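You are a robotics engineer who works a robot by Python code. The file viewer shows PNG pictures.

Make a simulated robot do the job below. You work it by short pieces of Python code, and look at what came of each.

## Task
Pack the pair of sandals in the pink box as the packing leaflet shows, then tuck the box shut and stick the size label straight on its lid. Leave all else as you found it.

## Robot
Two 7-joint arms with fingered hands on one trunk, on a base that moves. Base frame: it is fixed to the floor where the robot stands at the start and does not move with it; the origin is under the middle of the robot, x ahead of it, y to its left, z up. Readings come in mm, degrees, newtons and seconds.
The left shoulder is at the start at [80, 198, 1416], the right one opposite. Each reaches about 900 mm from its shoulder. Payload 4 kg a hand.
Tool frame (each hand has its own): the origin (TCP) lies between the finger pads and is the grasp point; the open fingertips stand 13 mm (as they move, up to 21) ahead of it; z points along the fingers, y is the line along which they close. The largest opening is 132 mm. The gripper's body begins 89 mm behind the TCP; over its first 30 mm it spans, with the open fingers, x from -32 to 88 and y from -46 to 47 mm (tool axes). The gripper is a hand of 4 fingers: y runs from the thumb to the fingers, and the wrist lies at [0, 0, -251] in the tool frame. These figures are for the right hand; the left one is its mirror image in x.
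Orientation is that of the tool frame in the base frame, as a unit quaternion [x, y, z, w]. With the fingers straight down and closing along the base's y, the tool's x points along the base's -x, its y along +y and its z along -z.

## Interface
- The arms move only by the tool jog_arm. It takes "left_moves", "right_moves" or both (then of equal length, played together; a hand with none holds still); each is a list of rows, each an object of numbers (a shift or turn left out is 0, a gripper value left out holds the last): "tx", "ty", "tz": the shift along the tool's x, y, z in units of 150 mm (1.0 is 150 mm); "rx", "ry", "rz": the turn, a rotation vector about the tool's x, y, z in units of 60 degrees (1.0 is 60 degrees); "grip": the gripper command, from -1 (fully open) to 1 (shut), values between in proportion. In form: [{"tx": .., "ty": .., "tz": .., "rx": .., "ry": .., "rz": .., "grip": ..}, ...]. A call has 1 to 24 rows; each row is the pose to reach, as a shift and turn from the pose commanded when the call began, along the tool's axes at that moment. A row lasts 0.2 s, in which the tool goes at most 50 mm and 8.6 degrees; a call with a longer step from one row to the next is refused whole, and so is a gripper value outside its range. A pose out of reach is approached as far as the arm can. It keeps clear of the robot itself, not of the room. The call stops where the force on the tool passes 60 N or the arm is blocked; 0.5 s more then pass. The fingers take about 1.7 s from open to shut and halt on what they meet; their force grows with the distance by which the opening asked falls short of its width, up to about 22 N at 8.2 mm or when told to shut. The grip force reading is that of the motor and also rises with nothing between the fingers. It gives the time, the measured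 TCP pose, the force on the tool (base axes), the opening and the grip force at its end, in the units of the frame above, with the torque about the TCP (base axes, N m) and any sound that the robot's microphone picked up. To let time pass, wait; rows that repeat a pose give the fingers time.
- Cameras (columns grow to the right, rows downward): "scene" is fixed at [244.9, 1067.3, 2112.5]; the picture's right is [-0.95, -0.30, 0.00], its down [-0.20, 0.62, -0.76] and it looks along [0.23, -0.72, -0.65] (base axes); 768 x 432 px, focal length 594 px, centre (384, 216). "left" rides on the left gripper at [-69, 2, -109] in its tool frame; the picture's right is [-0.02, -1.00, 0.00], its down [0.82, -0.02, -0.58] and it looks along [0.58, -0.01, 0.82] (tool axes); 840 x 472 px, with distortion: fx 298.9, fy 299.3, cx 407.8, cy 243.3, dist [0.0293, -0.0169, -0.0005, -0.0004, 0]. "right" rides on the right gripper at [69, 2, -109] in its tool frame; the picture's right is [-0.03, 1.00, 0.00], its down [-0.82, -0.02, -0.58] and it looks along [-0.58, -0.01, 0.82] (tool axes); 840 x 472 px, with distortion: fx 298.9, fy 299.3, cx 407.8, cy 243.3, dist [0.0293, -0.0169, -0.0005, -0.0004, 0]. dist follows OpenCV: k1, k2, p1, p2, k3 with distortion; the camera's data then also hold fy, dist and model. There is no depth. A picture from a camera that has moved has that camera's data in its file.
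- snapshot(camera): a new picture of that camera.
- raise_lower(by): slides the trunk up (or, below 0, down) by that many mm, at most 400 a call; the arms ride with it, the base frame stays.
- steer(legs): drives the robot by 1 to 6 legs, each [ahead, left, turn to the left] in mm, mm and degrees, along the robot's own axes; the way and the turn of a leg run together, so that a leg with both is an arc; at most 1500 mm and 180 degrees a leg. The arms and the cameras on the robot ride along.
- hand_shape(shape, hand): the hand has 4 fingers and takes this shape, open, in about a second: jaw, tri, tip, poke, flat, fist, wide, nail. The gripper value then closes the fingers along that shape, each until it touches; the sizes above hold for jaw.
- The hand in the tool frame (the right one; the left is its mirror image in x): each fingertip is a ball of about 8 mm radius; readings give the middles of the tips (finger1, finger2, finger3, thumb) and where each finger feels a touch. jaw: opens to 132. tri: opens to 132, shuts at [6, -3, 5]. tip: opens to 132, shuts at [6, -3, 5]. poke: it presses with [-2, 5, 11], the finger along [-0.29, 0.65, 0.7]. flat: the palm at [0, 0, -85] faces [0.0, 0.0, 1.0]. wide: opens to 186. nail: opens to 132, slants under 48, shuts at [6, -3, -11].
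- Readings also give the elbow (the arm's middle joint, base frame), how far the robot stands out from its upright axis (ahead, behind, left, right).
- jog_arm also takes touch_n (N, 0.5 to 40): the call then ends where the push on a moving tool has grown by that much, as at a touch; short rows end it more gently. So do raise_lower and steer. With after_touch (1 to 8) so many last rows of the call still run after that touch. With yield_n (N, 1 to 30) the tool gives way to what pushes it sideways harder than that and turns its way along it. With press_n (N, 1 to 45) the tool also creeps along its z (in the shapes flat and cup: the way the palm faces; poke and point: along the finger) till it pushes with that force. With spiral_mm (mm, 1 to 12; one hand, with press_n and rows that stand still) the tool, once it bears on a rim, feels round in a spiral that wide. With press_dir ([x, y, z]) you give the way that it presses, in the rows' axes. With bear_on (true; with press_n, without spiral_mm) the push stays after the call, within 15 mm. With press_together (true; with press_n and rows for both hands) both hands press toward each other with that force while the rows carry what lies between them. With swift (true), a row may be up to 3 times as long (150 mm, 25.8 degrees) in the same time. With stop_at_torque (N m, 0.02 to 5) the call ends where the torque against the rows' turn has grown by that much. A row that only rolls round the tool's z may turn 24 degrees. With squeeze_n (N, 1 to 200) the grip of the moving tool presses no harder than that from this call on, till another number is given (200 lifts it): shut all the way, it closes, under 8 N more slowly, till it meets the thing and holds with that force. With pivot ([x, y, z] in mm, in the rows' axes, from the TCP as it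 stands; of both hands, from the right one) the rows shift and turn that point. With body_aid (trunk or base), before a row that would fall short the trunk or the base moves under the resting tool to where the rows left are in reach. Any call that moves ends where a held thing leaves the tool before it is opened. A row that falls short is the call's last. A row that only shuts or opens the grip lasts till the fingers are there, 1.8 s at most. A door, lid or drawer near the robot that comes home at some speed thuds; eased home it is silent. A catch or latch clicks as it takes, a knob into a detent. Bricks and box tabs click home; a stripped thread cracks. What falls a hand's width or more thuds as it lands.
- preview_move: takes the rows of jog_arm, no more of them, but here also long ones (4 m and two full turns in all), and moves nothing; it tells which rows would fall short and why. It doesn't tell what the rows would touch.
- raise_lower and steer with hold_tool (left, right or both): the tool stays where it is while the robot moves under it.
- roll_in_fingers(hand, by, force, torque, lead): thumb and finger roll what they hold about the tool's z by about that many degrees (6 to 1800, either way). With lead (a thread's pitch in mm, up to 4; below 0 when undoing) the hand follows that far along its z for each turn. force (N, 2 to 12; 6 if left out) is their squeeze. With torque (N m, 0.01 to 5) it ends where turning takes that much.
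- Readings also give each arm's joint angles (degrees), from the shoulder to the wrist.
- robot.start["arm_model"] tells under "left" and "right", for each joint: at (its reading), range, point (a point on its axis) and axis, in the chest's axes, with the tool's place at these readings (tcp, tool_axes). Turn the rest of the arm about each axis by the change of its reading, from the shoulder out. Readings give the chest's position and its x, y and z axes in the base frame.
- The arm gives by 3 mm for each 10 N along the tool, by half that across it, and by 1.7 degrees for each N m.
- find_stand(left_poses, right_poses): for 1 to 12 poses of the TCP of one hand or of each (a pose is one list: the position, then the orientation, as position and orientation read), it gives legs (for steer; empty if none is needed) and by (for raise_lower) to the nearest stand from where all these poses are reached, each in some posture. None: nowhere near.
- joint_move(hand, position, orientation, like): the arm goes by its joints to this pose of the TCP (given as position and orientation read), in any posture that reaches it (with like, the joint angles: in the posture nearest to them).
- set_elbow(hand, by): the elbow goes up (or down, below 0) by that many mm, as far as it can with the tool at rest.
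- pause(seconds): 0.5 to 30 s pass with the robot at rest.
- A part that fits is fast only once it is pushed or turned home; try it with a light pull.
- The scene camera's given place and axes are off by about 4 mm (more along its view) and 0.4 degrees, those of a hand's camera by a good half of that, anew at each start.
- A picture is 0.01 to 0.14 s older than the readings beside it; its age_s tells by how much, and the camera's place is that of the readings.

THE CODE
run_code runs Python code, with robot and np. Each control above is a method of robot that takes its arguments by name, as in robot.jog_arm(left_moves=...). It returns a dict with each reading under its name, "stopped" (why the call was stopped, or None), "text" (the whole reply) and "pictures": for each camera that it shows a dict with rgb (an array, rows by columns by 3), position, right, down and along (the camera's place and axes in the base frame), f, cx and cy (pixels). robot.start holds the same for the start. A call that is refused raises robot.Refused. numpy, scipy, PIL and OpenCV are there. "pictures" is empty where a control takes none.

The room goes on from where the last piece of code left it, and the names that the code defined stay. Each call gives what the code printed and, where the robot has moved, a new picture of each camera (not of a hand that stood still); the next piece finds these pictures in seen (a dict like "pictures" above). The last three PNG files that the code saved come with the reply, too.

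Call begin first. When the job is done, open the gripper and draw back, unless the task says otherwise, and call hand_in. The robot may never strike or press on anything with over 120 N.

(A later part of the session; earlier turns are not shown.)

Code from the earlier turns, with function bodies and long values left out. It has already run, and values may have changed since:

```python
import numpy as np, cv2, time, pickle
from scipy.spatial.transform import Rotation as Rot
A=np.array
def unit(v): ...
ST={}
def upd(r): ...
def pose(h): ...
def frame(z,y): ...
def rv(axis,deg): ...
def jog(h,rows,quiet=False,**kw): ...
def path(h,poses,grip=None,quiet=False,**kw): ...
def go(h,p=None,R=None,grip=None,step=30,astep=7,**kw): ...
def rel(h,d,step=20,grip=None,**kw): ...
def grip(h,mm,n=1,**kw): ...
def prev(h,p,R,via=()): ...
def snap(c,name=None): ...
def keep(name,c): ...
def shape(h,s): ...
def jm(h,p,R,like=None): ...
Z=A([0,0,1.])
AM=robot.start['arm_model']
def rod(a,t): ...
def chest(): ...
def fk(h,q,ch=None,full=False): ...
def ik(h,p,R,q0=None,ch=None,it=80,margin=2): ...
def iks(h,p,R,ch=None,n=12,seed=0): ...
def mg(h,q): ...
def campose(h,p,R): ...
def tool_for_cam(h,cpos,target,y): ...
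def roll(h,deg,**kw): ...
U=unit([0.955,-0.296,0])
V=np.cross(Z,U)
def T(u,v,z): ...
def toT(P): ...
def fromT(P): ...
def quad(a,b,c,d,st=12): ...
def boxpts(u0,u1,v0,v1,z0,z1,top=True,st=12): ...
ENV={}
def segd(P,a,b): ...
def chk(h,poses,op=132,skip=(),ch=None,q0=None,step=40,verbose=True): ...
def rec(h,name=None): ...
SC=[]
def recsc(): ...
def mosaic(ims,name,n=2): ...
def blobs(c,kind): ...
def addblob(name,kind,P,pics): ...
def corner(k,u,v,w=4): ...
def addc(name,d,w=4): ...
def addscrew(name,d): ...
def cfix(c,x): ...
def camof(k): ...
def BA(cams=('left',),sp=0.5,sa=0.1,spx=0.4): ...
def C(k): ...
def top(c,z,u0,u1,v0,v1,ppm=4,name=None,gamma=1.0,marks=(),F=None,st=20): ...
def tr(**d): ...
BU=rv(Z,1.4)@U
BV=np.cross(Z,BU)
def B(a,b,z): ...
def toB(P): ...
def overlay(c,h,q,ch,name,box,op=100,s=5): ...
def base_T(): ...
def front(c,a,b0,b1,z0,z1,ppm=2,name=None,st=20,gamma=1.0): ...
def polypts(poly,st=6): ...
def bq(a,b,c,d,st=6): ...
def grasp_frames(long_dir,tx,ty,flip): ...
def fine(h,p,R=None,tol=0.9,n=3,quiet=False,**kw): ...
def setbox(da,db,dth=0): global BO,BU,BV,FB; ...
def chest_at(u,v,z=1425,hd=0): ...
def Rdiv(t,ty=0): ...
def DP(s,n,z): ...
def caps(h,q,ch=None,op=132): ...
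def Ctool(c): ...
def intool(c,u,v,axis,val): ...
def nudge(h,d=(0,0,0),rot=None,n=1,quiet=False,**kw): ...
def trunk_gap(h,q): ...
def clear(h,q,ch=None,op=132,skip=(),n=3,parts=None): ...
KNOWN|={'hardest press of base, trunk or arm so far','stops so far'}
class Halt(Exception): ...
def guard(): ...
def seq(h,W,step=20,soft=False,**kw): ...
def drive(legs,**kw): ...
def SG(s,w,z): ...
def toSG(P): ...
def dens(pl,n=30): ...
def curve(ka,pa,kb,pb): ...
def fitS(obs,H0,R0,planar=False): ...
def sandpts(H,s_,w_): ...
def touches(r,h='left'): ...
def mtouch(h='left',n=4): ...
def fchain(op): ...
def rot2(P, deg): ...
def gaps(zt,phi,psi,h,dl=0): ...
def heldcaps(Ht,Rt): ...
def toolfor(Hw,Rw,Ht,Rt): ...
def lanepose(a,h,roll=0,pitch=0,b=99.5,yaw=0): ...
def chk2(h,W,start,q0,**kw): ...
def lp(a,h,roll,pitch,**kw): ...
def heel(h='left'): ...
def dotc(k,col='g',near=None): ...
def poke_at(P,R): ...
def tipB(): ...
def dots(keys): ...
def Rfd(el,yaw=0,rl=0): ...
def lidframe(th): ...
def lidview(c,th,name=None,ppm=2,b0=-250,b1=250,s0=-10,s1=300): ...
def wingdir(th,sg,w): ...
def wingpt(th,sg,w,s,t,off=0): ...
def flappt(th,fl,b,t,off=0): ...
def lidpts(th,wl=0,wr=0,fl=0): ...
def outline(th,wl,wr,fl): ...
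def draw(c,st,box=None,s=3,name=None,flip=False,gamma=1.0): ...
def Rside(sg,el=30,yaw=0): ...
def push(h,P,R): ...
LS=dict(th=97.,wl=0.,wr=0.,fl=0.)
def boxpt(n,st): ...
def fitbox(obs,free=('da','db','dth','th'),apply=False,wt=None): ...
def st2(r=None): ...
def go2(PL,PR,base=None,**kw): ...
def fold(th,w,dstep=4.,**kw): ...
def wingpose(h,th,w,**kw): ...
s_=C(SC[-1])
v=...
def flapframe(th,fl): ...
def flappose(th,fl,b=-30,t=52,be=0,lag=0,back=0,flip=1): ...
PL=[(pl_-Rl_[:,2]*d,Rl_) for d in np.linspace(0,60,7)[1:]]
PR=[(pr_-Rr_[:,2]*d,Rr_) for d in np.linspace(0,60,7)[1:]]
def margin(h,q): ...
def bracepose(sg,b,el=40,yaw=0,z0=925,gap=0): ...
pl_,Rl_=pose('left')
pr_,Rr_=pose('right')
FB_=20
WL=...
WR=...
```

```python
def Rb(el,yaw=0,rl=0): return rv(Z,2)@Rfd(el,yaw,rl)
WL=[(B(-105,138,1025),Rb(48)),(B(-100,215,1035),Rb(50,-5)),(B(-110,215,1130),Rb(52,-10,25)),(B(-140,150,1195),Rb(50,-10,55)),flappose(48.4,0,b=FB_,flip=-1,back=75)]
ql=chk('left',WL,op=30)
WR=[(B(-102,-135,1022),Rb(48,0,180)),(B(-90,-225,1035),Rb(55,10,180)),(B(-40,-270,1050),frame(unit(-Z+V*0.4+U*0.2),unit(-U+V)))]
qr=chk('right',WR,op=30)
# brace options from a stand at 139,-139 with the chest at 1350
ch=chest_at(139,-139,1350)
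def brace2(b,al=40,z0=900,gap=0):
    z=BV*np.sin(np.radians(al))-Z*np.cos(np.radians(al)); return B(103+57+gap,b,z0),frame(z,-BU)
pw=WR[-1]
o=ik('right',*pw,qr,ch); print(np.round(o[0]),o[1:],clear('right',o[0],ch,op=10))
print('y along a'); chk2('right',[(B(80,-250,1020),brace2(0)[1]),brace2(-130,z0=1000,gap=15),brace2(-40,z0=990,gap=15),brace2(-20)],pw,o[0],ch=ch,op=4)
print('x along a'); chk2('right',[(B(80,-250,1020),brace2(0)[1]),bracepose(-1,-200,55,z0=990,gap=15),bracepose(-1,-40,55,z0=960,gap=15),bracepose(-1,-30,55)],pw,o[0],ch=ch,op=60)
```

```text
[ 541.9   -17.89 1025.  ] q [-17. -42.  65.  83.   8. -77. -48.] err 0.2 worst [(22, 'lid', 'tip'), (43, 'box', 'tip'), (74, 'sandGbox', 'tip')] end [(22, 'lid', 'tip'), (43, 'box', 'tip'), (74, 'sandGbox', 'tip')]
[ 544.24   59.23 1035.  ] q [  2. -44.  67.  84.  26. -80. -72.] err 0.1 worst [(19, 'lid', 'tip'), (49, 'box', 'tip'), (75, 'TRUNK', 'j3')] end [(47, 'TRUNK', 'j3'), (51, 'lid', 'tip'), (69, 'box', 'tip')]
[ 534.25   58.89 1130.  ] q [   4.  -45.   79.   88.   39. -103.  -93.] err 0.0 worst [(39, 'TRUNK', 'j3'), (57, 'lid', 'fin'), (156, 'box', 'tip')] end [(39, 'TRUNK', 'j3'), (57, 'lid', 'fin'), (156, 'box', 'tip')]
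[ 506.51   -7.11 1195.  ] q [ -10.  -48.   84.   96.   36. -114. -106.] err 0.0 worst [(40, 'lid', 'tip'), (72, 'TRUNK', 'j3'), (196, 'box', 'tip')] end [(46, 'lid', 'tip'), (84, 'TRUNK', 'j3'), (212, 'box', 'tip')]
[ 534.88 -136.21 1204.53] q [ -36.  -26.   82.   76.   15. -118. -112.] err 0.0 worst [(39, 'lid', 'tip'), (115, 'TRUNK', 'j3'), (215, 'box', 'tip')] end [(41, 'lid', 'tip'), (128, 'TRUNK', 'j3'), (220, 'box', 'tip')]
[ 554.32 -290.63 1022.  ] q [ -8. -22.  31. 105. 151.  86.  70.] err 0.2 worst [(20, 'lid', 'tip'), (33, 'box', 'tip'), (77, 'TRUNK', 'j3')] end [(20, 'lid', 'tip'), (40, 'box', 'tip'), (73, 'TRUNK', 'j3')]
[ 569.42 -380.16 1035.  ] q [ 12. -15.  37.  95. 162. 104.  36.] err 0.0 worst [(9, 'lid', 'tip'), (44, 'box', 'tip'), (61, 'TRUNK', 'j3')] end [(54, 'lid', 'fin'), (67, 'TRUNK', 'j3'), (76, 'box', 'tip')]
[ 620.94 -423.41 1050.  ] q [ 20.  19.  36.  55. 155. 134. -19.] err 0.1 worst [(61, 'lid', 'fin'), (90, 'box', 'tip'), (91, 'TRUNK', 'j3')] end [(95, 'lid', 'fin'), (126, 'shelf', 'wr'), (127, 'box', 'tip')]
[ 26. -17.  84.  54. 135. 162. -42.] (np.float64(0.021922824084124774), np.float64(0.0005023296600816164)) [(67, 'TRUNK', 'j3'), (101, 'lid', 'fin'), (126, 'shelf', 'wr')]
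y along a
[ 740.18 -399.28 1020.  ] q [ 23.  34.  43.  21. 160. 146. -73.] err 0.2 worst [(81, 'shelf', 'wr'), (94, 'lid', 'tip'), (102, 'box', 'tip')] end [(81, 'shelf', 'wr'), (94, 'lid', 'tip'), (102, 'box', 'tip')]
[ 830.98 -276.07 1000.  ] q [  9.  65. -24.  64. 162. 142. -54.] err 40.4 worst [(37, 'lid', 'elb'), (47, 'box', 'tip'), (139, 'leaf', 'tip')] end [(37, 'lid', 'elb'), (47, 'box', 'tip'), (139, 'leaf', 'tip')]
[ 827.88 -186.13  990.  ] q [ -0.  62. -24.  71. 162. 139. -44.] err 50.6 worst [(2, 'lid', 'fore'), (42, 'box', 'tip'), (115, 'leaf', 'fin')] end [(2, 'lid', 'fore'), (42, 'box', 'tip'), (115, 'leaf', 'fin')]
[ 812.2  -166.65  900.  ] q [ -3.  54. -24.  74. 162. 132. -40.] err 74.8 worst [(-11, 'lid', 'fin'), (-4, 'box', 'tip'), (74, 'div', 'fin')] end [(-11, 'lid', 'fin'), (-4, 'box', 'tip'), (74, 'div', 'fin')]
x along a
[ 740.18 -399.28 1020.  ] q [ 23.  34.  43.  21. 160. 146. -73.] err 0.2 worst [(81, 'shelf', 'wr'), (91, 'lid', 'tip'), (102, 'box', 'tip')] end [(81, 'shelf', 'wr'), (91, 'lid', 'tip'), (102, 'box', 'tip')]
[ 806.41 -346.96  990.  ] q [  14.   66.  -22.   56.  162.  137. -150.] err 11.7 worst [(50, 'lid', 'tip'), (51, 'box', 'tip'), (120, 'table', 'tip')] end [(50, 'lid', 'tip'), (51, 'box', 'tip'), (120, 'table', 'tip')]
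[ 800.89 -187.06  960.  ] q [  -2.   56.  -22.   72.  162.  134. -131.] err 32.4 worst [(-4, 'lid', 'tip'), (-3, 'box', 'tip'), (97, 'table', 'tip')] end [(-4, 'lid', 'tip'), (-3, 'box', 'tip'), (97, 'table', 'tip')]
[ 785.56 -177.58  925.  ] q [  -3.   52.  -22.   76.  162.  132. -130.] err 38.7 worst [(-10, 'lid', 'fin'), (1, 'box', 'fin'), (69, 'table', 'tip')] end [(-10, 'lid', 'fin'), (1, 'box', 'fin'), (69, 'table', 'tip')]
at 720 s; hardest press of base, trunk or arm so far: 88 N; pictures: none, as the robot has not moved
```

```python
qr0=A(ST['right_joint angles'])
pF=(B(-215,-150,1030),Rr_)
q1=chk('right',[pF],op=24)
ch0=None
sols=iks('right',*pF,n=60)
print(np.round(sols))
def jpath(h,qa,qb):
    P=[fk(h,qa+(qb-qa)*t)[0] for t in np.linspace(0,1,21)]
    w=min(clear(h,qa+(qb-qa)*t,op=24,n=1) for t in np.linspace(0,1,11))
    return toB(A(P)).min(0).round(),toB(A(P)).max(0).round(),w
for q in sols:
    if q[5]<0: print(np.round(q),jpath('right',q1,q))
```

```text
[ 441.9  -309.52 1030.  ] q [-11. -46.  10. 124. 146.  20. 117.] err 0.1 worst [(47, 'box', 'tip'), (52, 'lid', 'tip'), (83, 'TRUNK', 'j3')] end [(87, 'TRUNK', 'j3'), (116, 'box', 'tip'), (125, 'lid', 'tip')]
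[[-11. -46.  10. 124. 146.  20. 117.]
 [-11. -54.  24. 115. -29. -18. -49.]
 [-11. -60.  33. 110. 138.  16. 127.]
 [-11. -50.  15. 120. -27. -20. -50.]
 [-11. -34. -13. 136. -23. -22. -53.]
 [-11. -58.  30. 112. -31. -17. -47.]
 [-11. -58.  29. 112. -31. -17. -47.]
 [-11. -55.  26. 114. -30. -18. -48.]
 [-11. -64.  40. 105. 133.  15. 133.]
 [-11. -36. -10. 134. 147.  21. 115.]
 [-11. -64.  40. 105. 133.  15. 133.]
 [-11. -41.  -0. 129. -24. -21. -53.]
 [-11. -64.  40. 105. 133.  15. 133.]
 [-11. -37.  -8. 133. 147.  21. 115.]
 [-11. -57.  29. 112. -31. -17. -47.]
 [-11. -41.  -0. 129. -23. -21. -54.]
 [-11. -48.  14. 121. 144.  20. 119.]
 [-11. -61.  35. 108. 136.  16. 129.]
 [-11. -49.  14. 121. -25. -20. -52.]
 [-11. -33. -16. 137. -23. -22. -53.]
 [-11. -64.  40. 105. 133.  15. 133.]
 [-11. -64.  40. 105. -40. -15. -39.]
 [-11. -40.  -1. 130. 146.  21. 116.]
 [-11. -57.  29. 112. -31. -17. -47.]
 [-11. -40.  -2. 130. -23. -21. -54.]
 [-11. -45.   8. 124. -25. -21. -52.]
 [-11. -42.   1. 128. 145.  21. 117.]
 [-11. -33. -17. 137. 146.  22. 116.]
 [-11. -58.  30. 111. 140.  17. 125.]
 [-11. -64.  40. 105. 133.  15. 133.]
 [-11. -64.  40. 105. -40. -15. -40.]
 [-11. -64.  40. 105. 133.  15. 133.]
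 [-11. -30. -23. 140. -23. -21. -54.]
 [-11. -43.   4. 126. -24. -21. -52.]
 [-11. -49.  15. 121. -26. -20. -52.]
 [-11. -29. -24. 141. 146.  21. 116.]
 [-11. -44.   5. 126. 145.  21. 117.]
 [-11. -40.  -2. 130. -23. -21. -54.]
 [-11. -35. -12. 135. 146.  22. 116.]]
[-11. -54.  24. 115. -29. -18. -49.] (array([-215., -158., 1030.]), array([-203., -102., 1095.]), [(87, 'TRUNK', 'j3')])
[-11. -50.  15. 120. -27. -20. -50.] (array([-215., -157., 1030.]), array([-203.,  -99., 1097.]), [(87, 'TRUNK', 'j3')])
[-11. -34. -13. 136. -23. -22. -53.] (array([-215., -156., 1030.]), array([-204.,  -96., 1099.]), [(83, 'TRUNK', 'j3')])
[-11. -58.  30. 112. -31. -17. -47.] (array([-215., -158., 1030.]), array([-204., -104., 1093.]), [(87, 'TRUNK', 'j3')])
[-11. -58.  29. 112. -31. -17. -47.] (array([-215., -158., 1030.]), array([-204., -104., 1093.]), [(87, 'TRUNK', 'j3')])
[-11. -55.  26. 114. -30. -18. -48.] (array([-215., -158., 1030.]), array([-203., -103., 1095.]), [(87, 'TRUNK', 'j3')])
[-11. -41.  -0. 129. -24. -21. -53.] (array([-215., -156., 1030.]), array([-203.,  -96., 1099.]), [(85, 'TRUNK', 'j3')])
[-11. -57.  29. 112. -31. -17. -47.] (array([-215., -158., 1030.]), array([-204., -104., 1093.]), [(87, 'TRUNK', 'j3')])
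[-11. -41.  -0. 129. -23. -21. -54.] (array([-215., -157., 1030.]), array([-203.,  -97., 1099.]), [(85, 'TRUNK', 'j3')])
[-11. -49.  14. 121. -25. -20. -52.] (array([-215., -157., 1030.]), array([-203., -100., 1097.]), [(87, 'TRUNK', 'j3')])
[-11. -33. -16. 137. -23. -22. -53.] (array([-215., -156., 1030.]), array([-204.,  -96., 1098.]), [(82, 'TRUNK', 'j3')])
[-11. -64.  40. 105. -40. -15. -39.] (array([-215., -160., 1030.]), array([-205., -106., 1090.]), [(85, 'TRUNK', 'j3')])
[-11. -57.  29. 112. -31. -17. -47.] (array([-215., -158., 1030.]), array([-204., -104., 1094.]), [(87, 'TRUNK', 'j3')])
[-11. -40.  -2. 130. -23. -21. -54.] (array([-215., -157., 1030.]), array([-203.,  -97., 1099.]), [(84, 'TRUNK', 'j3')])
[-11. -45.   8. 124. -25. -21. -52.] (array([-215., -157., 1030.]), array([-203.,  -98., 1098.]), [(87, 'TRUNK', 'j3')])
[-11. -64.  40. 105. -40. -15. -40.] (array([-215., -160., 1030.]), array([-205., -107., 1090.]), [(85, 'TRUNK', 'j3')])
[-11. -30. -23. 140. -23. -21. -54.] (array([-215., -157., 1030.]), array([-205.,  -97., 1097.]), [(80, 'TRUNK', 'j3')])
[-11. -43.   4. 126. -24. -21. -52.] (array([-215., -157., 1030.]), array([-203.,  -97., 1099.]), [(87, 'TRUNK', 'j3')])
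[-11. -49.  15. 121. -26. -20. -52.] (array([-215., -157., 1030.]), array([-203., -100., 1097.]), [(87, 'TRUNK', 'j3')])
[-11. -40.  -2. 130. -23. -21. -54.] (array([-215., -157., 1030.]), array([-203.,  -97., 1099.]), [(84, 'TRUNK', 'j3')])
at 720 s; hardest press of base, trunk or arm so far: 88 N; pictures: none, as the robot has not moved
```

```python
seq('left',WL[:2],step=15,touch_n=5)
seq('right',[(B(-225,-150,1030),Rr_)],step=20)
print([trunk_gap(h,A(ST[h+'_joint angles'])) for h in('left','right')])
p,R=pose('right')
qn=A(ST['right_joint angles']); like=[float(x) for x in [qn[0],qn[1],qn[2],qn[3],-25,-21,-52]]
r=upd(robot.joint_move(hand='right',position=[float(x) for x in p],orientation=[float(x) for x in Rot.from_matrix(R).as_quat()],like=like))
print(r['stopped'],ST['right_joint angles'],toB(pose('right')[0]),r['hardest press of base, trunk or arm so far'] if 'hardest press of base, trunk or arm so far' in r else '')
```

```text
left T [ 544.18   60.52 1036.1 ] B [-100.02  216.29 1036.1 ] F [-0.9, 0.2, 0.3] M [-0.02, 0.03, -0.02] q [1.8, -43.3, 66.1, 85.0, 25.6, -80.4, -71.5] open 23.3
right T [ 431.76 -311.12 1032.  ] B [-225.19 -151.25 1032.  ] F [-0.3, -0.5, -0.1] M [0.03, -0.02, 0.05] q [-11.9, -47.8, 8.4, 125.6, 140.6, 20.3, 122.4] open 23.8
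[np.float64(46.74298600421375), np.float64(91.50502517629442)]
None [-10.9, -46.9, 7.4, 125.8, -26.6, -19.5, -50.7] [-223.16 -151.11 1032.5 ] 88 N
at 731 s; hardest press of base, trunk or arm so far: 88 N; pictures: scene, right, left
```

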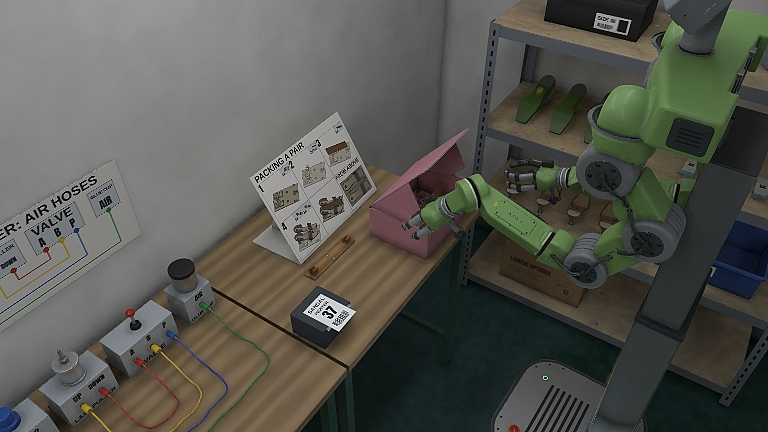

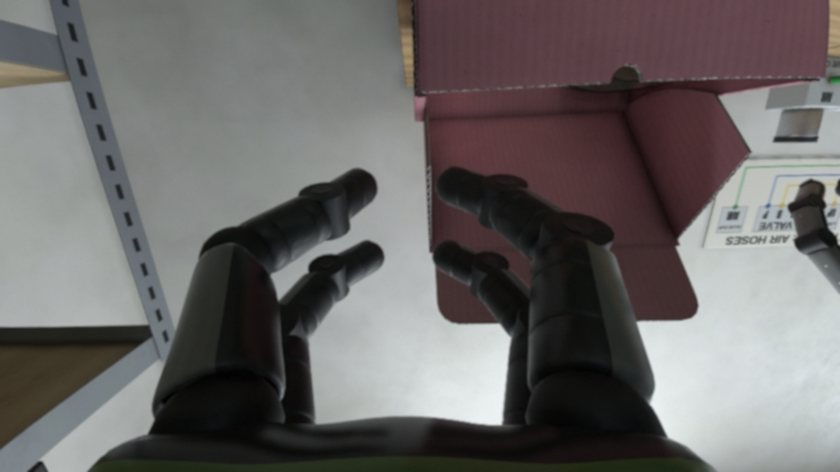

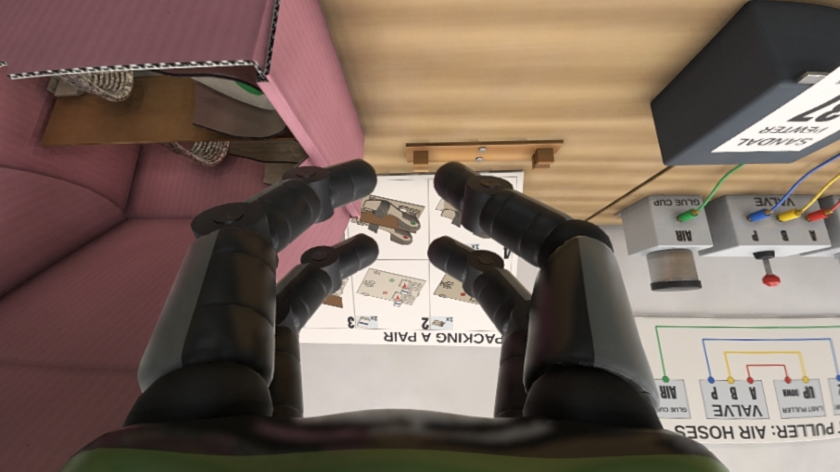

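```python
WR=[(B(-170,-170,1030),Rb(50,0,180)),(B(-90,-225,1035),Rb(55,10,180)),(B(-30,-260,1050),frame(unit(-Z+V*0.5+U*0.2),unit(-U+V)))]
qr=chk('right',WR,op=24)
ch=chest_at(139,-139,1350); pw=WR[-1]
o=ik('right',*pw,qr,ch); print(np.round(o[0]),o[1:],clear('right',o[0],ch,op=10))
for al in(35,45):
    print('y along a',al); chk2('right',[(B(80,-250,1020),brace2(0,al)[1]),brace2(-150,al,z0=980,gap=12),brace2(-30,al,z0=940,gap=12),brace2(-20,al,z0=895)],pw,o[0],ch=ch,op=4)
print('x along a')
pw2=(B(-30,-260,1050),frame(unit(-Z+V*0.5+U*0.2),unit(U+V)))
q2_=chk2('right',[pw2],WR[1],qr,op=24)
o2=ik('right',*pw2,q2_,ch)
chk2('right',[(B(60,-260,1030),frame(unit(-Z+V*0.7),U)),bracepose(-1,-220,55,z0=990,gap=15),bracepose(-1,-40,55,z0=960,gap=15),bracepose(-1,-30,55)],pw2,o2[0],ch=ch,op=60)
```

```text
[ 487.57 -327.95 1030.  ] q [ -1. -34.  34. 115.  27. -89. -65.] err 0.1 worst [(56, 'TRUNK', 'j3'), (75, 'lid', 'tip'), (85, 'box', 'tip')] end [(56, 'TRUNK', 'j3'), (75, 'lid', 'tip'), (85, 'box', 'tip')]
[ 569.42 -380.16 1035.  ] q [  12.  -15.   37.   95.   46. -103.  -79.] err 0.0 worst [(44, 'TRUNK', 'j3'), (58, 'lid', 'tip'), (73, 'box', 'tip')] end [(56, 'lid', 'fin'), (66, 'TRUNK', 'j3'), (78, 'box', 'tip')]
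[ 630.59 -413.07 1050.  ] q [  20.   23.   32.   52.   78. -133. -101.] err 0.1 worst [(60, 'lid', 'fin'), (84, 'TRUNK', 'j3'), (88, 'box', 'tip')] end [(90, 'lid', 'fin'), (117, 'shelf', 'wr'), (123, 'box', 'tip')]
[  27.  -14.   81.   51.  104. -162.  -77.] (np.float64(0.024859474383020976), np.float64(0.0034184720097071315)) [(77, 'TRUNK', 'j3'), (94, 'lid', 'fin'), (117, 'shelf', 'wr')]
y along a 35
[ 740.18 -399.28 1020.  ] q [  21.   35.   30.   41.  106. -159. -120.] err 0.2 worst [(92, 'lid', 'tip'), (99, 'shelf', 'wr'), (105, 'box', 'tip')] end [(93, 'lid', 'tip'), (98, 'shelf', 'wr'), (101, 'box', 'tip')]
[ 828.67 -296.16  980.  ] q [  10.   71.  -10.   25.   72. -114. -154.] err 0.2 worst [(46, 'box', 'tip'), (49, 'lid', 'tip'), (117, 'table', 'tip')] end [(49, 'box', 'fin'), (55, 'lid', 'fin'), (107, 'table', 'tip')]
[ 824.53 -176.23  940.  ] q [  -2.   67.  -11.   27.   67. -102. -153.] err 0.2 worst [(2, 'lid', 'fore'), (26, 'box', 'fin'), (42, 'leaf', 'fin')] end [(2, 'lid', 'fore'), (26, 'box', 'fin'), (42, 'leaf', 'fin')]
[ 812.2  -166.65  895.  ] q [  -3.   67.  -12.   19.   63.  -91. -162.] err 1.8 worst [(-8, 'lid', 'fore'), (11, 'box', 'fin'), (23, 'table', 'tip')] end [(-8, 'lid', 'fore'), (11, 'box', 'fin'), (23, 'table', 'tip')]
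y along a 45
[ 740.18 -399.28 1020.  ] q [  24.   39.   25.   35.  111. -155. -126.] err 0.3 worst [(64, 'shelf', 'wr'), (95, 'lid', 'tip'), (104, 'box', 'tip')] end [(64, 'shelf', 'wr'), (95, 'lid', 'tip'), (104, 'box', 'tip')]
[ 828.67 -296.16  980.  ] q [  13.   67.   -8.   25.   82. -117. -155.] err 12.4 worst [(39, 'box', 'fin'), (46, 'lid', 'tip'), (107, 'table', 'tip')] end [(39, 'box', 'fin'), (46, 'lid', 'tip'), (107, 'table', 'tip')]
[ 824.53 -176.23  940.  ] q [   2.   65.  -10.   23.   76. -101. -159.] err 8.3 worst [(15, 'lid', 'elb'), (18, 'box', 'fin'), (47, 'leaf', 'fin')] end [(15, 'lid', 'elb'), (18, 'box', 'fin'), (47, 'leaf', 'fin')]
[ 812.2  -166.65  895.  ] q [   1.   58.   -8.   27.   75.  -99. -161.] err 14.4 worst [(-2, 'lid', 'palm'), (-1, 'box', 'fin'), (24, 'table', 'tip')] end [(-2, 'lid', 'palm'), (-1, 'box', 'fin'), (24, 'table', 'tip')]
x along a
[ 630.59 -413.07 1050.  ] q [  20.   18.   48.   36.   73. -125.  -13.] err 0.1 worst [(88, 'lid', 'fin'), (117, 'shelf', 'wr'), (122, 'box', 'tip')] end [(91, 'lid', 'tip'), (117, 'shelf', 'wr'), (124, 'box', 'tip')]
[ 720.54 -409.96 1030.  ] q [  23.   25.   64.    8.   89. -141.   39.] err 0.0 worst [(86, 'lid', 'tip'), (90, 'TRUNK', 'j3'), (113, 'shelf', 'wr')] end [(87, 'shelf', 'wr'), (99, 'lid', 'tip'), (114, 'box', 'tip')]
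[ 807.1  -366.95  990.  ] q [  16.   63.   14.    5.   71. -115.  109.] err 0.1 worst [(61, 'box', 'tip'), (67, 'lid', 'tip'), (123, 'table', 'tip')] end [(61, 'box', 'tip'), (67, 'lid', 'tip'), (123, 'table', 'tip')]
[ 800.89 -187.06  960.  ] q [  -1.   44.   35.    6.   68. -104.  118.] err 0.2 worst [(8, 'lid', 'fore'), (19, 'box', 'fin'), (67, 'leaf', 'tip')] end [(8, 'lid', 'fore'), (19, 'box', 'fin'), (67, 'leaf', 'tip')]
[ 785.56 -177.58  925.  ] q [  -2.   38.   36.    8.   66. -101.  116.] err 0.0 worst [(-5, 'lid', 'fore'), (3, 'box', 'fin'), (41, 'table', 'tip')] end [(-5, 'lid', 'fore'), (3, 'box', 'fin'), (41, 'table', 'tip')]
at 731 s; hardest press of base, trunk or arm so far: 88 N; pictures: none, as the robot has not moved
```

```python
FB_=-25
WL2=WL[2:4]+[flappose(48.4,0,b=FB_,flip=-1,back=75)]
ql=chk('left',WL2,op=30)
for bu,zc in[(150,1360)]:
    ch=chest_at(bu,-139,zc)
    o2=ik('right',*pw2,q2_,ch); print(np.round(o2[0]),o2[1:],clear('right',o2[0],ch,op=50))
    WB=[(B(60,-260,1030),frame(unit(-Z+V*0.7),U)),bracepose(-1,-220,48,z0=980,gap=18),bracepose(-1,-85,48,z0=935,gap=18),bracepose(-1,-85,48,gap=2)]
    qb=chk2('right',WB,pw2,o2[0],ch=ch,op=50)
    print(clear('right',qb,ch,op=50,n=3,parts=('fore','fore2','elb','wr','cam','knob','col','palm','up2')))
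    q=ik('left',*WL2[-1],ql,ch)[0]; print(np.round(q),clear('left',q,ch))
    for th,fl,lag in[(48,0,0),(42,25,5),(38,50,15),(38,88,27)]:
        p,R=flappose(th,fl,b=FB_,lag=lag,flip=-1); o=ik('left',p,R,q,ch); q=o[0]
        print('  ',th,fl,np.round(q),np.round(o[1:],1),clear('left',q,ch,op=10,skip=('lid',),n=2), [ (c[0],toT(c[1]).round().tolist()) for c in caps('left',q,ch) if c[0] in('elb','wr')])
```

```text
[ 534.25   58.89 1130.  ] q [   5.  -44.   78.   89.   40. -103.  -93.] err 0.0 worst [(38, 'TRUNK', 'j3'), (57, 'lid', 'fin'), (156, 'box', 'tip')] end [(38, 'TRUNK', 'j3'), (57, 'lid', 'fin'), (156, 'box', 'tip')]
[ 506.51   -7.11 1195.  ] q [  -9.  -47.   83.   97.   37. -114. -106.] err 0.0 worst [(40, 'lid', 'tip'), (70, 'TRUNK', 'j3'), (196, 'box', 'tip')] end [(46, 'lid', 'tip'), (82, 'TRUNK', 'j3'), (212, 'box', 'tip')]
[ 536.43 -181.18 1204.53] q [ -42.  -19.   80.   69.   13. -119. -107.] err 0.0 worst [(39, 'lid', 'tip'), (115, 'TRUNK', 'j3'), (214, 'box', 'tip')] end [(41, 'lid', 'tip'), (134, 'TRUNK', 'j3'), (220, 'box', 'tip')]
[  28.  -20.   89.   46.   95. -152.    7.] (np.float64(0.003718681608919866), np.float64(9.851366395921611e-05)) [(59, 'TRUNK', 'j3'), (85, 'lid', 'tip'), (117, 'shelf', 'wr')]
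[ 720.54 -409.96 1030.  ] q [  24.   21.   66.   10.   89. -141.   39.] err 0.0 worst [(80, 'TRUNK', 'j3'), (88, 'lid', 'tip'), (113, 'shelf', 'wr')] end [(87, 'shelf', 'wr'), (100, 'lid', 'tip'), (114, 'box', 'tip')]
[ 810.1  -366.85  980.  ] q [  19.   73.  -12.   19.   78. -117.  107.] err 1.4 worst [(59, 'box', 'tip'), (68, 'lid', 'tip'), (111, 'table', 'tip')] end [(59, 'box', 'tip'), (68, 'lid', 'tip'), (111, 'table', 'tip')]
[ 805.44 -231.93  935.  ] q [   6.   55.  -10.   42.   79. -114.  120.] err 0.1 worst [(21, 'box', 'fin'), (23, 'lid', 'tip'), (51, 'table', 'tip')] end [(21, 'box', 'fin'), (23, 'lid', 'tip'), (51, 'table', 'tip')]
[ 789.45 -232.48  925.  ] q [   6.   50.   -9.   49.   81. -118.  123.] err 0.0 worst [(5, 'box', 'fin'), (7, 'lid', 'fin'), (41, 'table', 'tip')] end [(5, 'box', 'fin'), (7, 'lid', 'fin'), (41, 'table', 'tip')]
[(24, 'box', 'palm'), (33, 'lid', 'palm'), (114, 'leaf', 'cam')]
[ -60.  -33.   93.   83.   25. -153.  -80.] [(77, 'lid', 'tip'), (137, 'TRUNK', 'j3'), (195, 'box', 'tip')]
   48 0 [ -52.  -25.   75.   89.   18. -138.  -94.] [0.2 0. ] [(130, 'TRUNK', 'j3'), (169, 'box', 'tip')] [('elb', [297.0, 10.0, 1127.0]), ('wr', [417.0, -185.0, 1334.0])]
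   42 25 [ -69.  -34.   50.  107.  -28. -106.  -94.] [0.1 0. ] [(122, 'box', 'fin'), (147, 'TRUNK', 'j3')] [('elb', [248.0, 79.0, 1069.0]), ('wr', [322.0, -188.0, 1203.0])]
   38 50 [-75. -33.  36. 100. -56. -93. -76.] [0.1 0. ] [(79, 'box', 'fin'), (118, 'sandGbox', 'fin')] [('elb', [240.0, 112.0, 1054.0]), ('wr', [294.0, -189.0, 1085.0])]
   38 88 [-67. -21.  20.  81. -90. -90. -45.] [0. 0.] [(23, 'box', 'fin'), (71, 'sandGbox', 'fin')] [('elb', [241.0, 93.0, 1035.0]), ('wr', [331.0, -188.0, 945.0])]
at 731 s; hardest press of base, trunk or arm so far: 88 N; pictures: none, as the robot has not moved
```

```python
seq('left',WL2,step=20)
seq('right',WR[:2]+[pw2],step=20)
print([trunk_gap(h,A(ST[h+'_joint angles'])) for h in('left','right')], ST['chest position'])
drive([[130,0,0]],hold_tool='both')
print([trunk_gap(h,A(ST[h+'_joint angles'])) for h in('left','right')])
r=upd(robot.raise_lower(by=float(1365-ST['chest position'][2]),hold_tool='both')); print(r['stopped'],ST['chest position'])
print(ST['left_joint angles'],ST['right_joint angles'],toB(pose('left')[0]),toB(pose('right')[0]))
grip('right',50,quiet=True)
chk('right',WB,op=50)
rec('left','f0'); draw(C('f0'),tuple(LS.values()),s=1,name='/tmp/a.png');None
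```

```text
left T [ 535.38 -181.64 1203.  ] B [-117.17  -25.43 1203.  ] F [0.4, -0.1, 1.2] M [0.01, -0.03, 0.01] q [-42.0, -19.0, 79.8, 69.2, 12.7, -119.3, -107.1] open 23.3
right T [ 630.77 -413.08 1051.7 ] B [ -29.82 -260.01 1051.7 ] F [-0.2, 0.0, -0.7] M [-0.01, 0.01, -0.01] q [20.6, 17.6, 49.3, 36.5, 74.0, -126.9, -12.2] open 23.8
[np.float64(133.51568668771318), np.float64(164.54563054777893)] [-21.6, -137.5, 1432.8]
base [ 147.11 -138.87 1429.9 ] [101.1, -175.7, -17.5] {}
[np.float64(146.4274508674186), np.float64(64.01326770064843)]
None [100.8, -176.3, 1414.6]
[-60.0, -39.6, 88.6, 86.3, 14.9, -138.9, -86.1] [27.0, -18.1, 76.2, 53.7, 89.3, -146.3, 0.4] [-116.44  -26.99 1204.3 ] [ -32.37 -260.92 1053.6 ]
[ 720.54 -409.96 1030.  ] q [  23.   22.   55.   17.   83. -135.   32.] err 0.0 worst [(84, 'TRUNK', 'j3'), (89, 'lid', 'tip'), (111, 'shelf', 'wr')] end [(87, 'shelf', 'wr'), (100, 'lid', 'tip'), (114, 'box', 'tip')]
[ 810.1  -366.85  980.  ] q [  18.   62.   -8.   25.   76. -116.  105.] err 22.8 worst [(53, 'box', 'tip'), (58, 'lid', 'tip'), (114, 'table', 'tip')] end [(53, 'box', 'tip'), (58, 'lid', 'tip'), (114, 'table', 'tip')]
[ 805.44 -231.93  935.  ] q [   6.   59.   -9.   25.   72. -100.  104.] err 17.3 worst [(12, 'box', 'fin'), (15, 'lid', 'tip'), (54, 'table', 'tip')] end [(12, 'box', 'fin'), (15, 'lid', 'tip'), (54, 'table', 'tip')]
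[ 789.45 -232.48  925.  ] q [  6.  62. -12.  19.  71. -95.  98.] err 0.9 worst [(4, 'box', 'fin'), (6, 'lid', 'fin'), (41, 'table', 'tip')] end [(4, 'box', 'fin'), (6, 'lid', 'fin'), (41, 'table', 'tip')]
at 752 s; hardest press of base, trunk or arm so far: 88 N; pictures: scene, right, left, a.png
```

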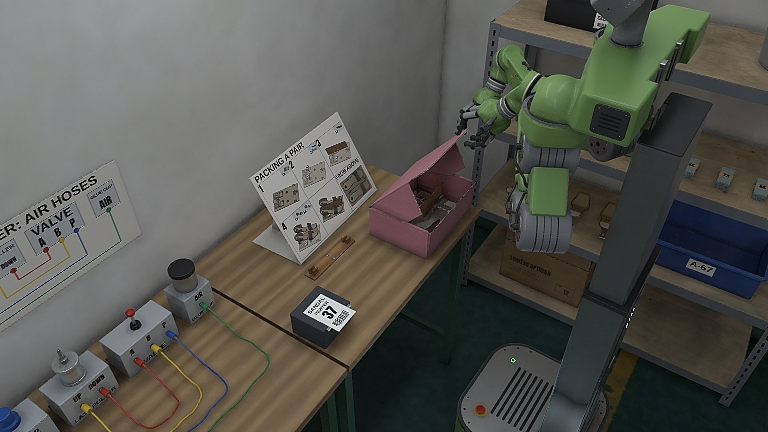

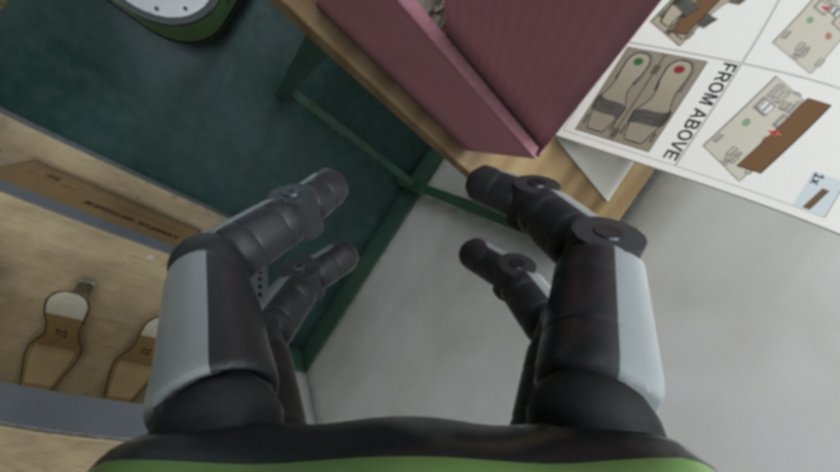

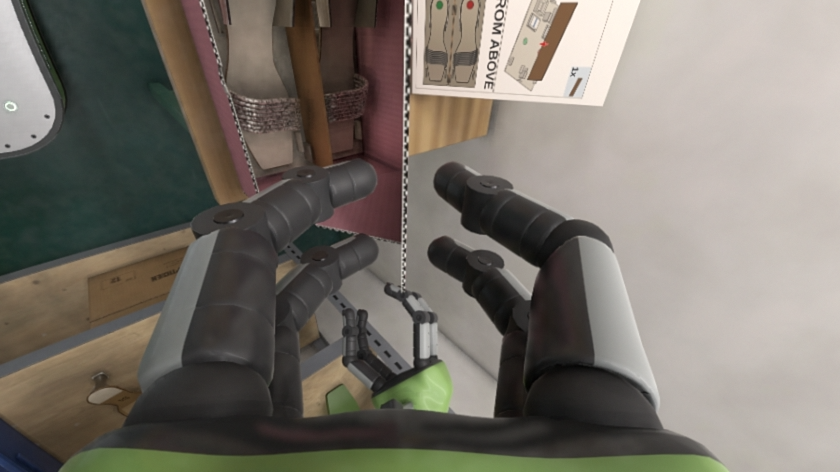

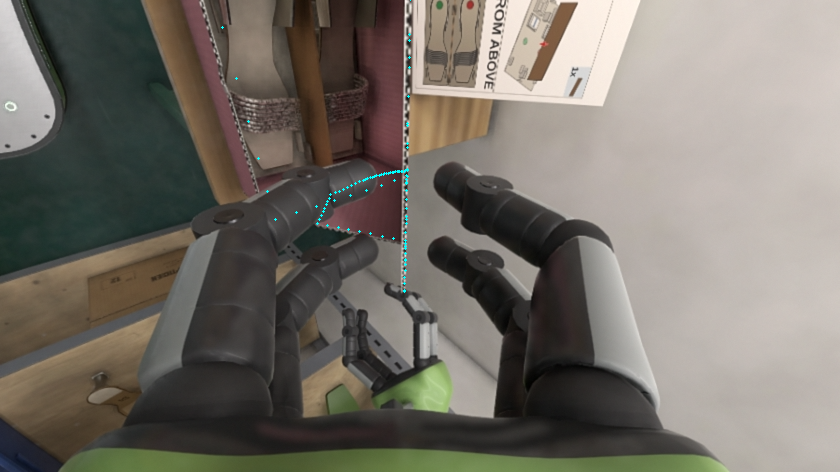

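```python
r=go('left',*flappose(48.4,0,b=FB_,flip=-1,back=40),step=10,touch_n=3,quiet=True); print(r['stopped'])
r=upd(robot.raise_lower(by=float(1365-ST['chest position'][2]),hold_tool='both')); print(r['stopped'],ST['chest position'],{k:r[k] for k in r if k not in KNOWN and 'joints allow' not in k})
print(ST['left_joint angles'],toB(pose('left')[0]))
chk('right',WB,op=50)
print(prev('right',*WB[-1],via=WB[:-1])['text'][:600])
```

```text
None
None [99.8, -176.5, 1389.0] {'right hand out of reach, approached as far as the arm can': 'row 1'}
[-55.9, -32.4, 82.8, 87.6, 17.3, -140.2, -88.9] [ -94.61  -24.15 1182.9 ]
[ 720.54 -409.96 1030.  ] q [  23.   22.   58.   16.   87. -139.   37.] err 0.0 worst [(85, 'TRUNK', 'j3'), (88, 'lid', 'tip'), (112, 'shelf', 'wr')] end [(87, 'shelf', 'wr'), (100, 'lid', 'tip'), (114, 'box', 'tip')]
[ 810.1  -366.85  980.  ] q [  18.   64.   -7.   26.   78. -119.  109.] err 13.3 worst [(54, 'box', 'tip'), (61, 'lid', 'tip'), (113, 'table', 'tip')] end [(54, 'box', 'tip'), (61, 'lid', 'tip'), (113, 'table', 'tip')]
[ 805.44 -231.93  935.  ] q [  6.  66. -12.  19.  72. -99. 102.] err 5.9 worst [(21, 'box', 'fin'), (23, 'lid', 'tip'), (51, 'table', 'tip')] end [(21, 'box', 'fin'), (23, 'lid', 'tip'), (51, 'table', 'tip')]
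[ 789.45 -232.48  925.  ] q [  6.  79. -24.   7.  69. -89.  91.] err 0.0 worst [(5, 'box', 'fin'), (7, 'lid', 'fin'), (41, 'table', 'tip')] end [(5, 'box', 'fin'), (7, 'lid', 'fin'), (41, 'table', 'tip')]
right hand would fall short: row 2, 3 (row 2: the arm is stretched; short by 15.0 mm and 11.0 degrees; another posture of the arm reaches the last pose; with body_aid the robot looks for a place from which the rows are in reach)
right fingertips at the last pose, as now bent (base frame): [[697.0, -481.0, 899.0], [663.0, -472.0, 899.0], [676.0, -424.0, 943.0], [710.0, -434.0, 943.0]]
right hand would fall short: row 2, 3 (row 2: the arm is stretched; short by 15.0 mm and 11.0 degrees; another posture of the arm reaches the last pose; with body_aid the robot looks for a place from which the rows are in reach)
right fingertips at the last pose, as now bent (base frame): [[697.0, -481.0, 899.0], [663.0, -472.0, 899.0], [676.0, -424.0, 943.0], [710.0, -434.0, 943.0]]
at 757 s; hardest press of base, trunk or arm so far: 88 N; pictures: scene, left
```

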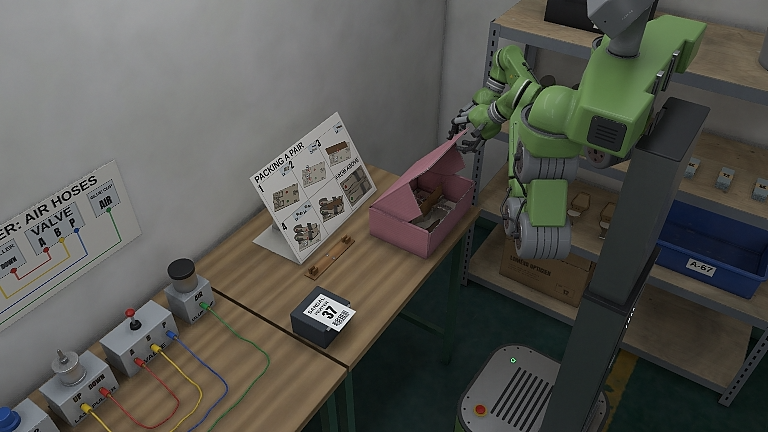

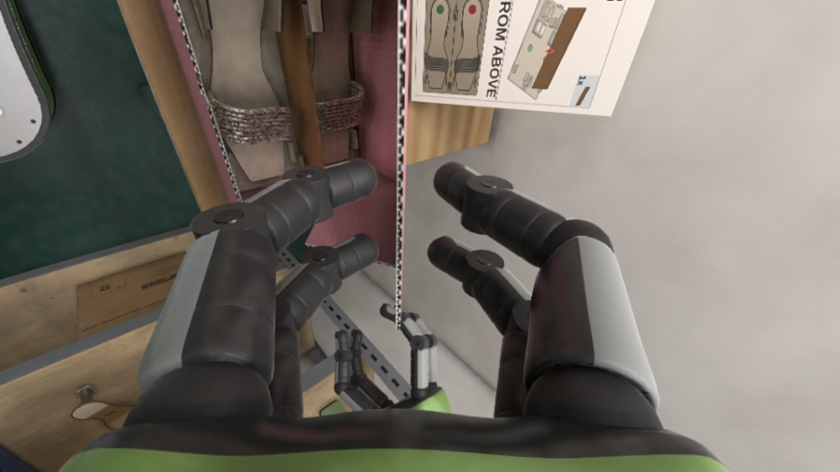

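```python
seq('right',WB[:1],step=20)
print(ST['chest position'])
drive([[35,0,0]],hold_tool='both')
r=upd(robot.raise_lower(by=float(1370-ST['chest position'][2]),hold_tool='both')); print(r['stopped'],ST['chest position'],{k:r[k] for k in r if k not in KNOWN and 'joints allow' not in k})
print(ST['left_joint angles'],toB(pose('left')[0]))
WB[1]=bracepose(-1,-200,48,z0=960,gap=18)
chk('right',WB[1:],op=50)
print(prev('right',*WB[-1],via=WB[1:-1])['text'][:300])
q=A(ST['left_joint angles'])
for th,fl,lag in[(48,0,0),(42,25,5),(38,50,15),(38,88,27)]:
    p,R=flappose(th,fl,b=FB_,lag=lag,flip=-1); o=ik('left',p,R,q); q=o[0]
    print('  ',th,fl,np.round(q),np.round(o[1:],1),clear('left',q,op=10,skip=('lid',),n=2))
ps=[flappose(th,fl,b=FB_,lag=lag,flip=-1) for th,fl,lag in[(48,0,0),(42,25,5),(38,50,15),(38,88,27)]]
print(prev('left',*ps[-1],via=ps[:-1])['text'][:300])
```

```text
right T [ 720.42 -409.47 1029.3 ] B [  59.9  -259.51 1029.3 ] F [-0.2, -0.4, -0.5] M [-0.02, -0.01, -0.02] q [23.2, 21.0, 59.4, 15.5, 86.6, -138.8, 36.9] open 49.0
[102.3, -177.1, 1390.2]
base [ 182.16 -138.79 1390.9 ] [133.5, -185.9, -17.9] {}
None [133.3, -186.5, 1377.9] {}
[-62.1, -36.7, 86.3, 90.4, 20.4, -149.2, -79.8] [ -94.66  -23.23 1181.6 ]
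[ 809.41 -346.86  960.  ] q [  17.   47.   27.    4.   77. -114.  105.] err 0.1 worst [(37, 'box', 'tip'), (47, 'lid', 'tip'), (94, 'table', 'tip')] end [(37, 'box', 'tip'), (45, 'lid', 'tip'), (84, 'table', 'tip')]
[ 805.44 -231.93  935.  ] q [   6.   34.   38.    6.   74. -105.  109.] err 0.1 worst [(21, 'box', 'fin'), (23, 'lid', 'tip'), (51, 'table', 'tip')] end [(21, 'box', 'fin'), (23, 'lid', 'tip'), (51, 'table', 'tip')]
[ 789.45 -232.48  925.  ] q [   6.   28.   44.    7.   75. -105.  109.] err 0.0 worst [(5, 'box', 'fin'), (7, 'lid', 'fin'), (41, 'table', 'tip')] end [(5, 'box', 'fin'), (7, 'lid', 'fin'), (41, 'table', 'tip')]
every row is in reach
right fingertips at the last pose, as now bent (base frame): [[697.0, -481.0, 900.0], [662.0, -472.0, 900.0], [675.0, -424.0, 944.0], [710.0, -434.0, 944.0]]
every row is in reach
right fingertips at the last pose, as now bent (base frame): [[697.0, -481.0, 900.0], [662.0, -472.0, 900.0], [675.0, -424.0, 944.0], [710.0, -434.0, 944.0]]
   48 0 [ -57.  -32.   75.   94.   15. -138.  -89.] [0. 0.] [(135, 'TRUNK', 'j3'), (169, 'box', 'tip')]
   42 25 [ -76.  -38.   50.  106.  -29. -111.  -85.] [0.1 0. ] [(122, 'box', 'fin'), (157, 'sandGbox', 'fin')]
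   38 50 [ -82.  -36.   38.   97.  -54. -103.  -67.] [0. 0.] [(79, 'box', 'fin'), (118, 'sandGbox', 'fin')]
   38 88 [ -74.  -23.   23.   76.  -85. -100.  -40.] [0. 0.] [(23, 'box', 'fin'), (71, 'sandGbox', 'fin')]
every row is in reach
left fingertips at the last pose, as now bent (base frame): [[500.0, -325.0, 1029.0], [490.0, -360.0, 1028.0], [475.0, -356.0, 1065.0], [485.0, -320.0, 1065.0]]
every row is in reach
left fingertips at the last pose, as now bent (base frame): [[500.0, -325.0, 1029.0], [490.0, -360.0, 1028.0], [475.0, -356.0, 1065.0], [485.0, -320.0, 1065.0]]
at 762 s; hardest press of base, trunk or arm so far: 88 N; pictures: scene, right
```

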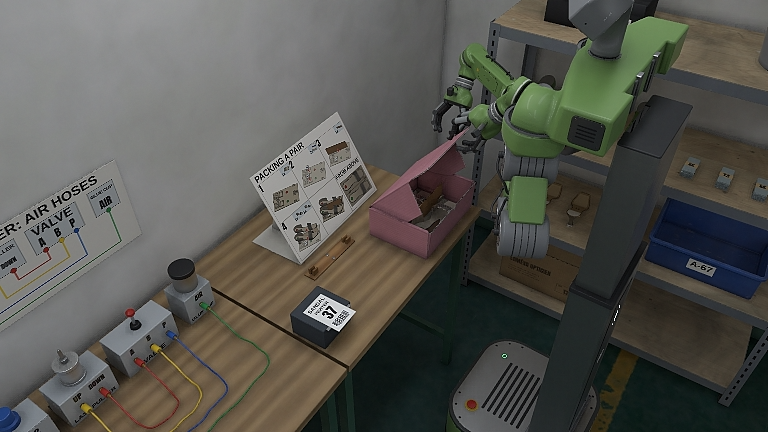

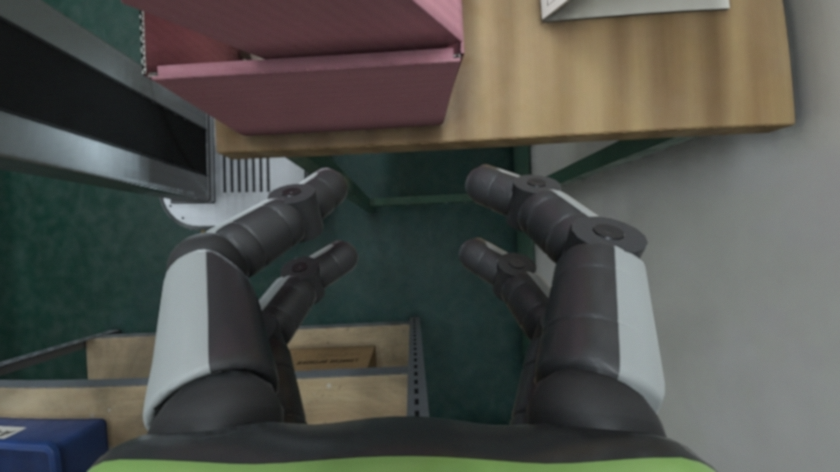

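```python
seq('right',WB[1:2],step=20)
seq('right',WB[2:3],step=15,touch_n=3)
rec('right','b0')
r=go('right',*bracepose(-1,-85,48,gap=4),step=5,touch_n=2,quiet=True); print(r['stopped'],toB(pose('right')[0]),r.get('right_touch'))
rec('right','b1'); print(ST['chest position'],toB(pose('left')[0]))
draw(C('b1'),tuple(LS.values()),s=1,name='/tmp/a.png');None
```

```text
right T [ 809.59 -346.55  960.2 ] B [ 151.19 -199.7   960.2 ] F [0.2, 0.7, 0.9] M [-0.04, 0.0, -0.01] q [17.3, 42.0, 34.1, 6.4, 80.4, -120.4, 111.1] open 49.0
right T [ 806.31 -231.26  935.4 ] B [151.89 -84.36 935.4 ] F [0.0, -0.2, 0.5] M [0.0, 0.0, -0.03] q [6.1, 28.9, 42.3, 14.8, 78.5, -113.0, 118.2] open 49.0
None [136.6  -85.31 925.1 ] None
[134.3, -187.3, 1347.0] [ -94.76  -22.84 1181.5 ]
at 771 s; hardest press of base, trunk or arm so far: 88 N; pictures: scene, right, a.png
```

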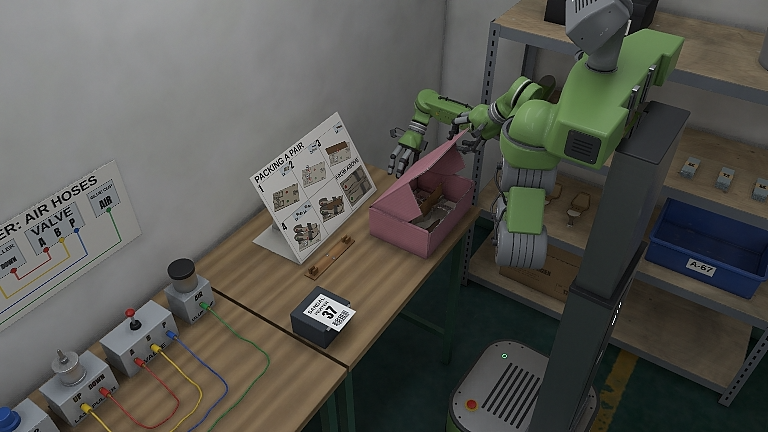

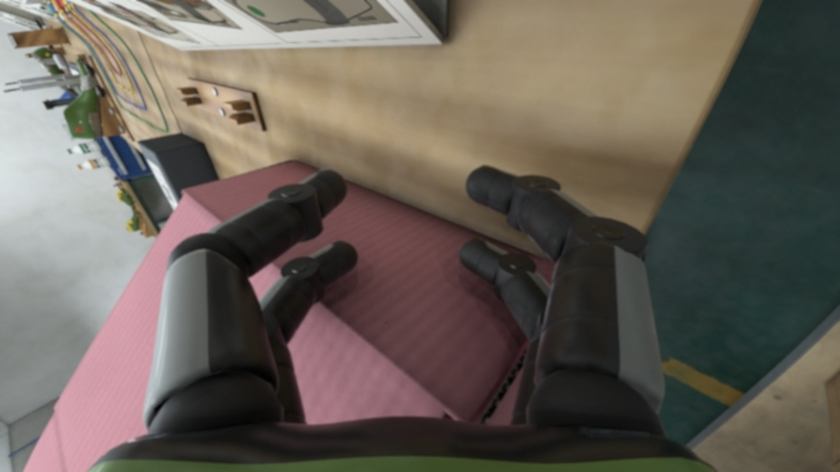

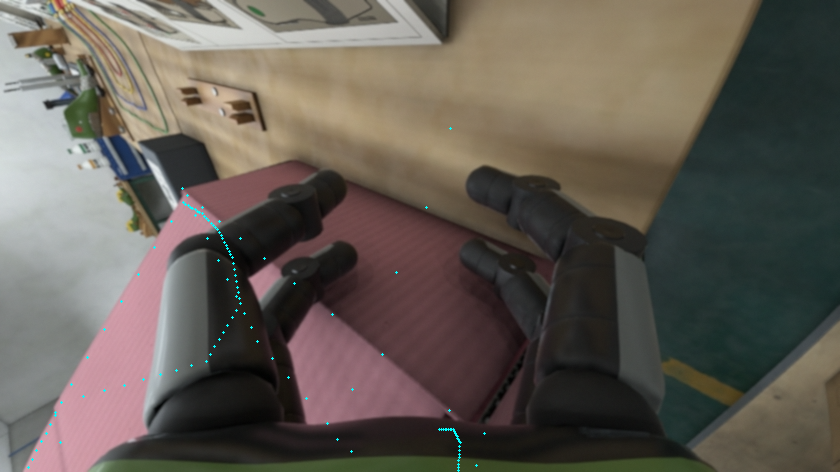

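```python
for i in range(9):
    r=nudge('right',-BU*1.2,quiet=True); r=upd(robot.pause(seconds=0.5))
    print(toB(pose('right')[0]),r['right_mean force'],r.get('right_touch'))
    if r.get('right_touch') or A(r['right_mean force'])@BU>0.7: break
p,R=pose('right')
for t in (r.get('right_touch') or []):
    if t: print(toB(p+R@A(t)))
```

```text
[134.87 -85.06 924.7 ] [0.24, 0.0, -0.11] None
[134.37 -85.51 924.4 ] [-0.02, 0.0, -0.03] None
[134.51 -84.85 924.6 ] [-0.29, -0.21, -0.46] None
[132.3  -84.72 925.1 ] [-0.4, 0.1, -0.45] None
[131.16 -85.14 924.5 ] [-0.07, 0.28, 0.52] None
[129.67 -85.75 925.2 ] [-0.38, 0.41, -0.13] None
[128.81 -85.26 924.7 ] [0.52, -0.67, -0.1] [None, None, [-25.5, -41.9, -5.3], None]
[103.45 -57.48 956.63]
at 779 s; hardest press of base, trunk or arm so far: 88 N; pictures: scene, right
```

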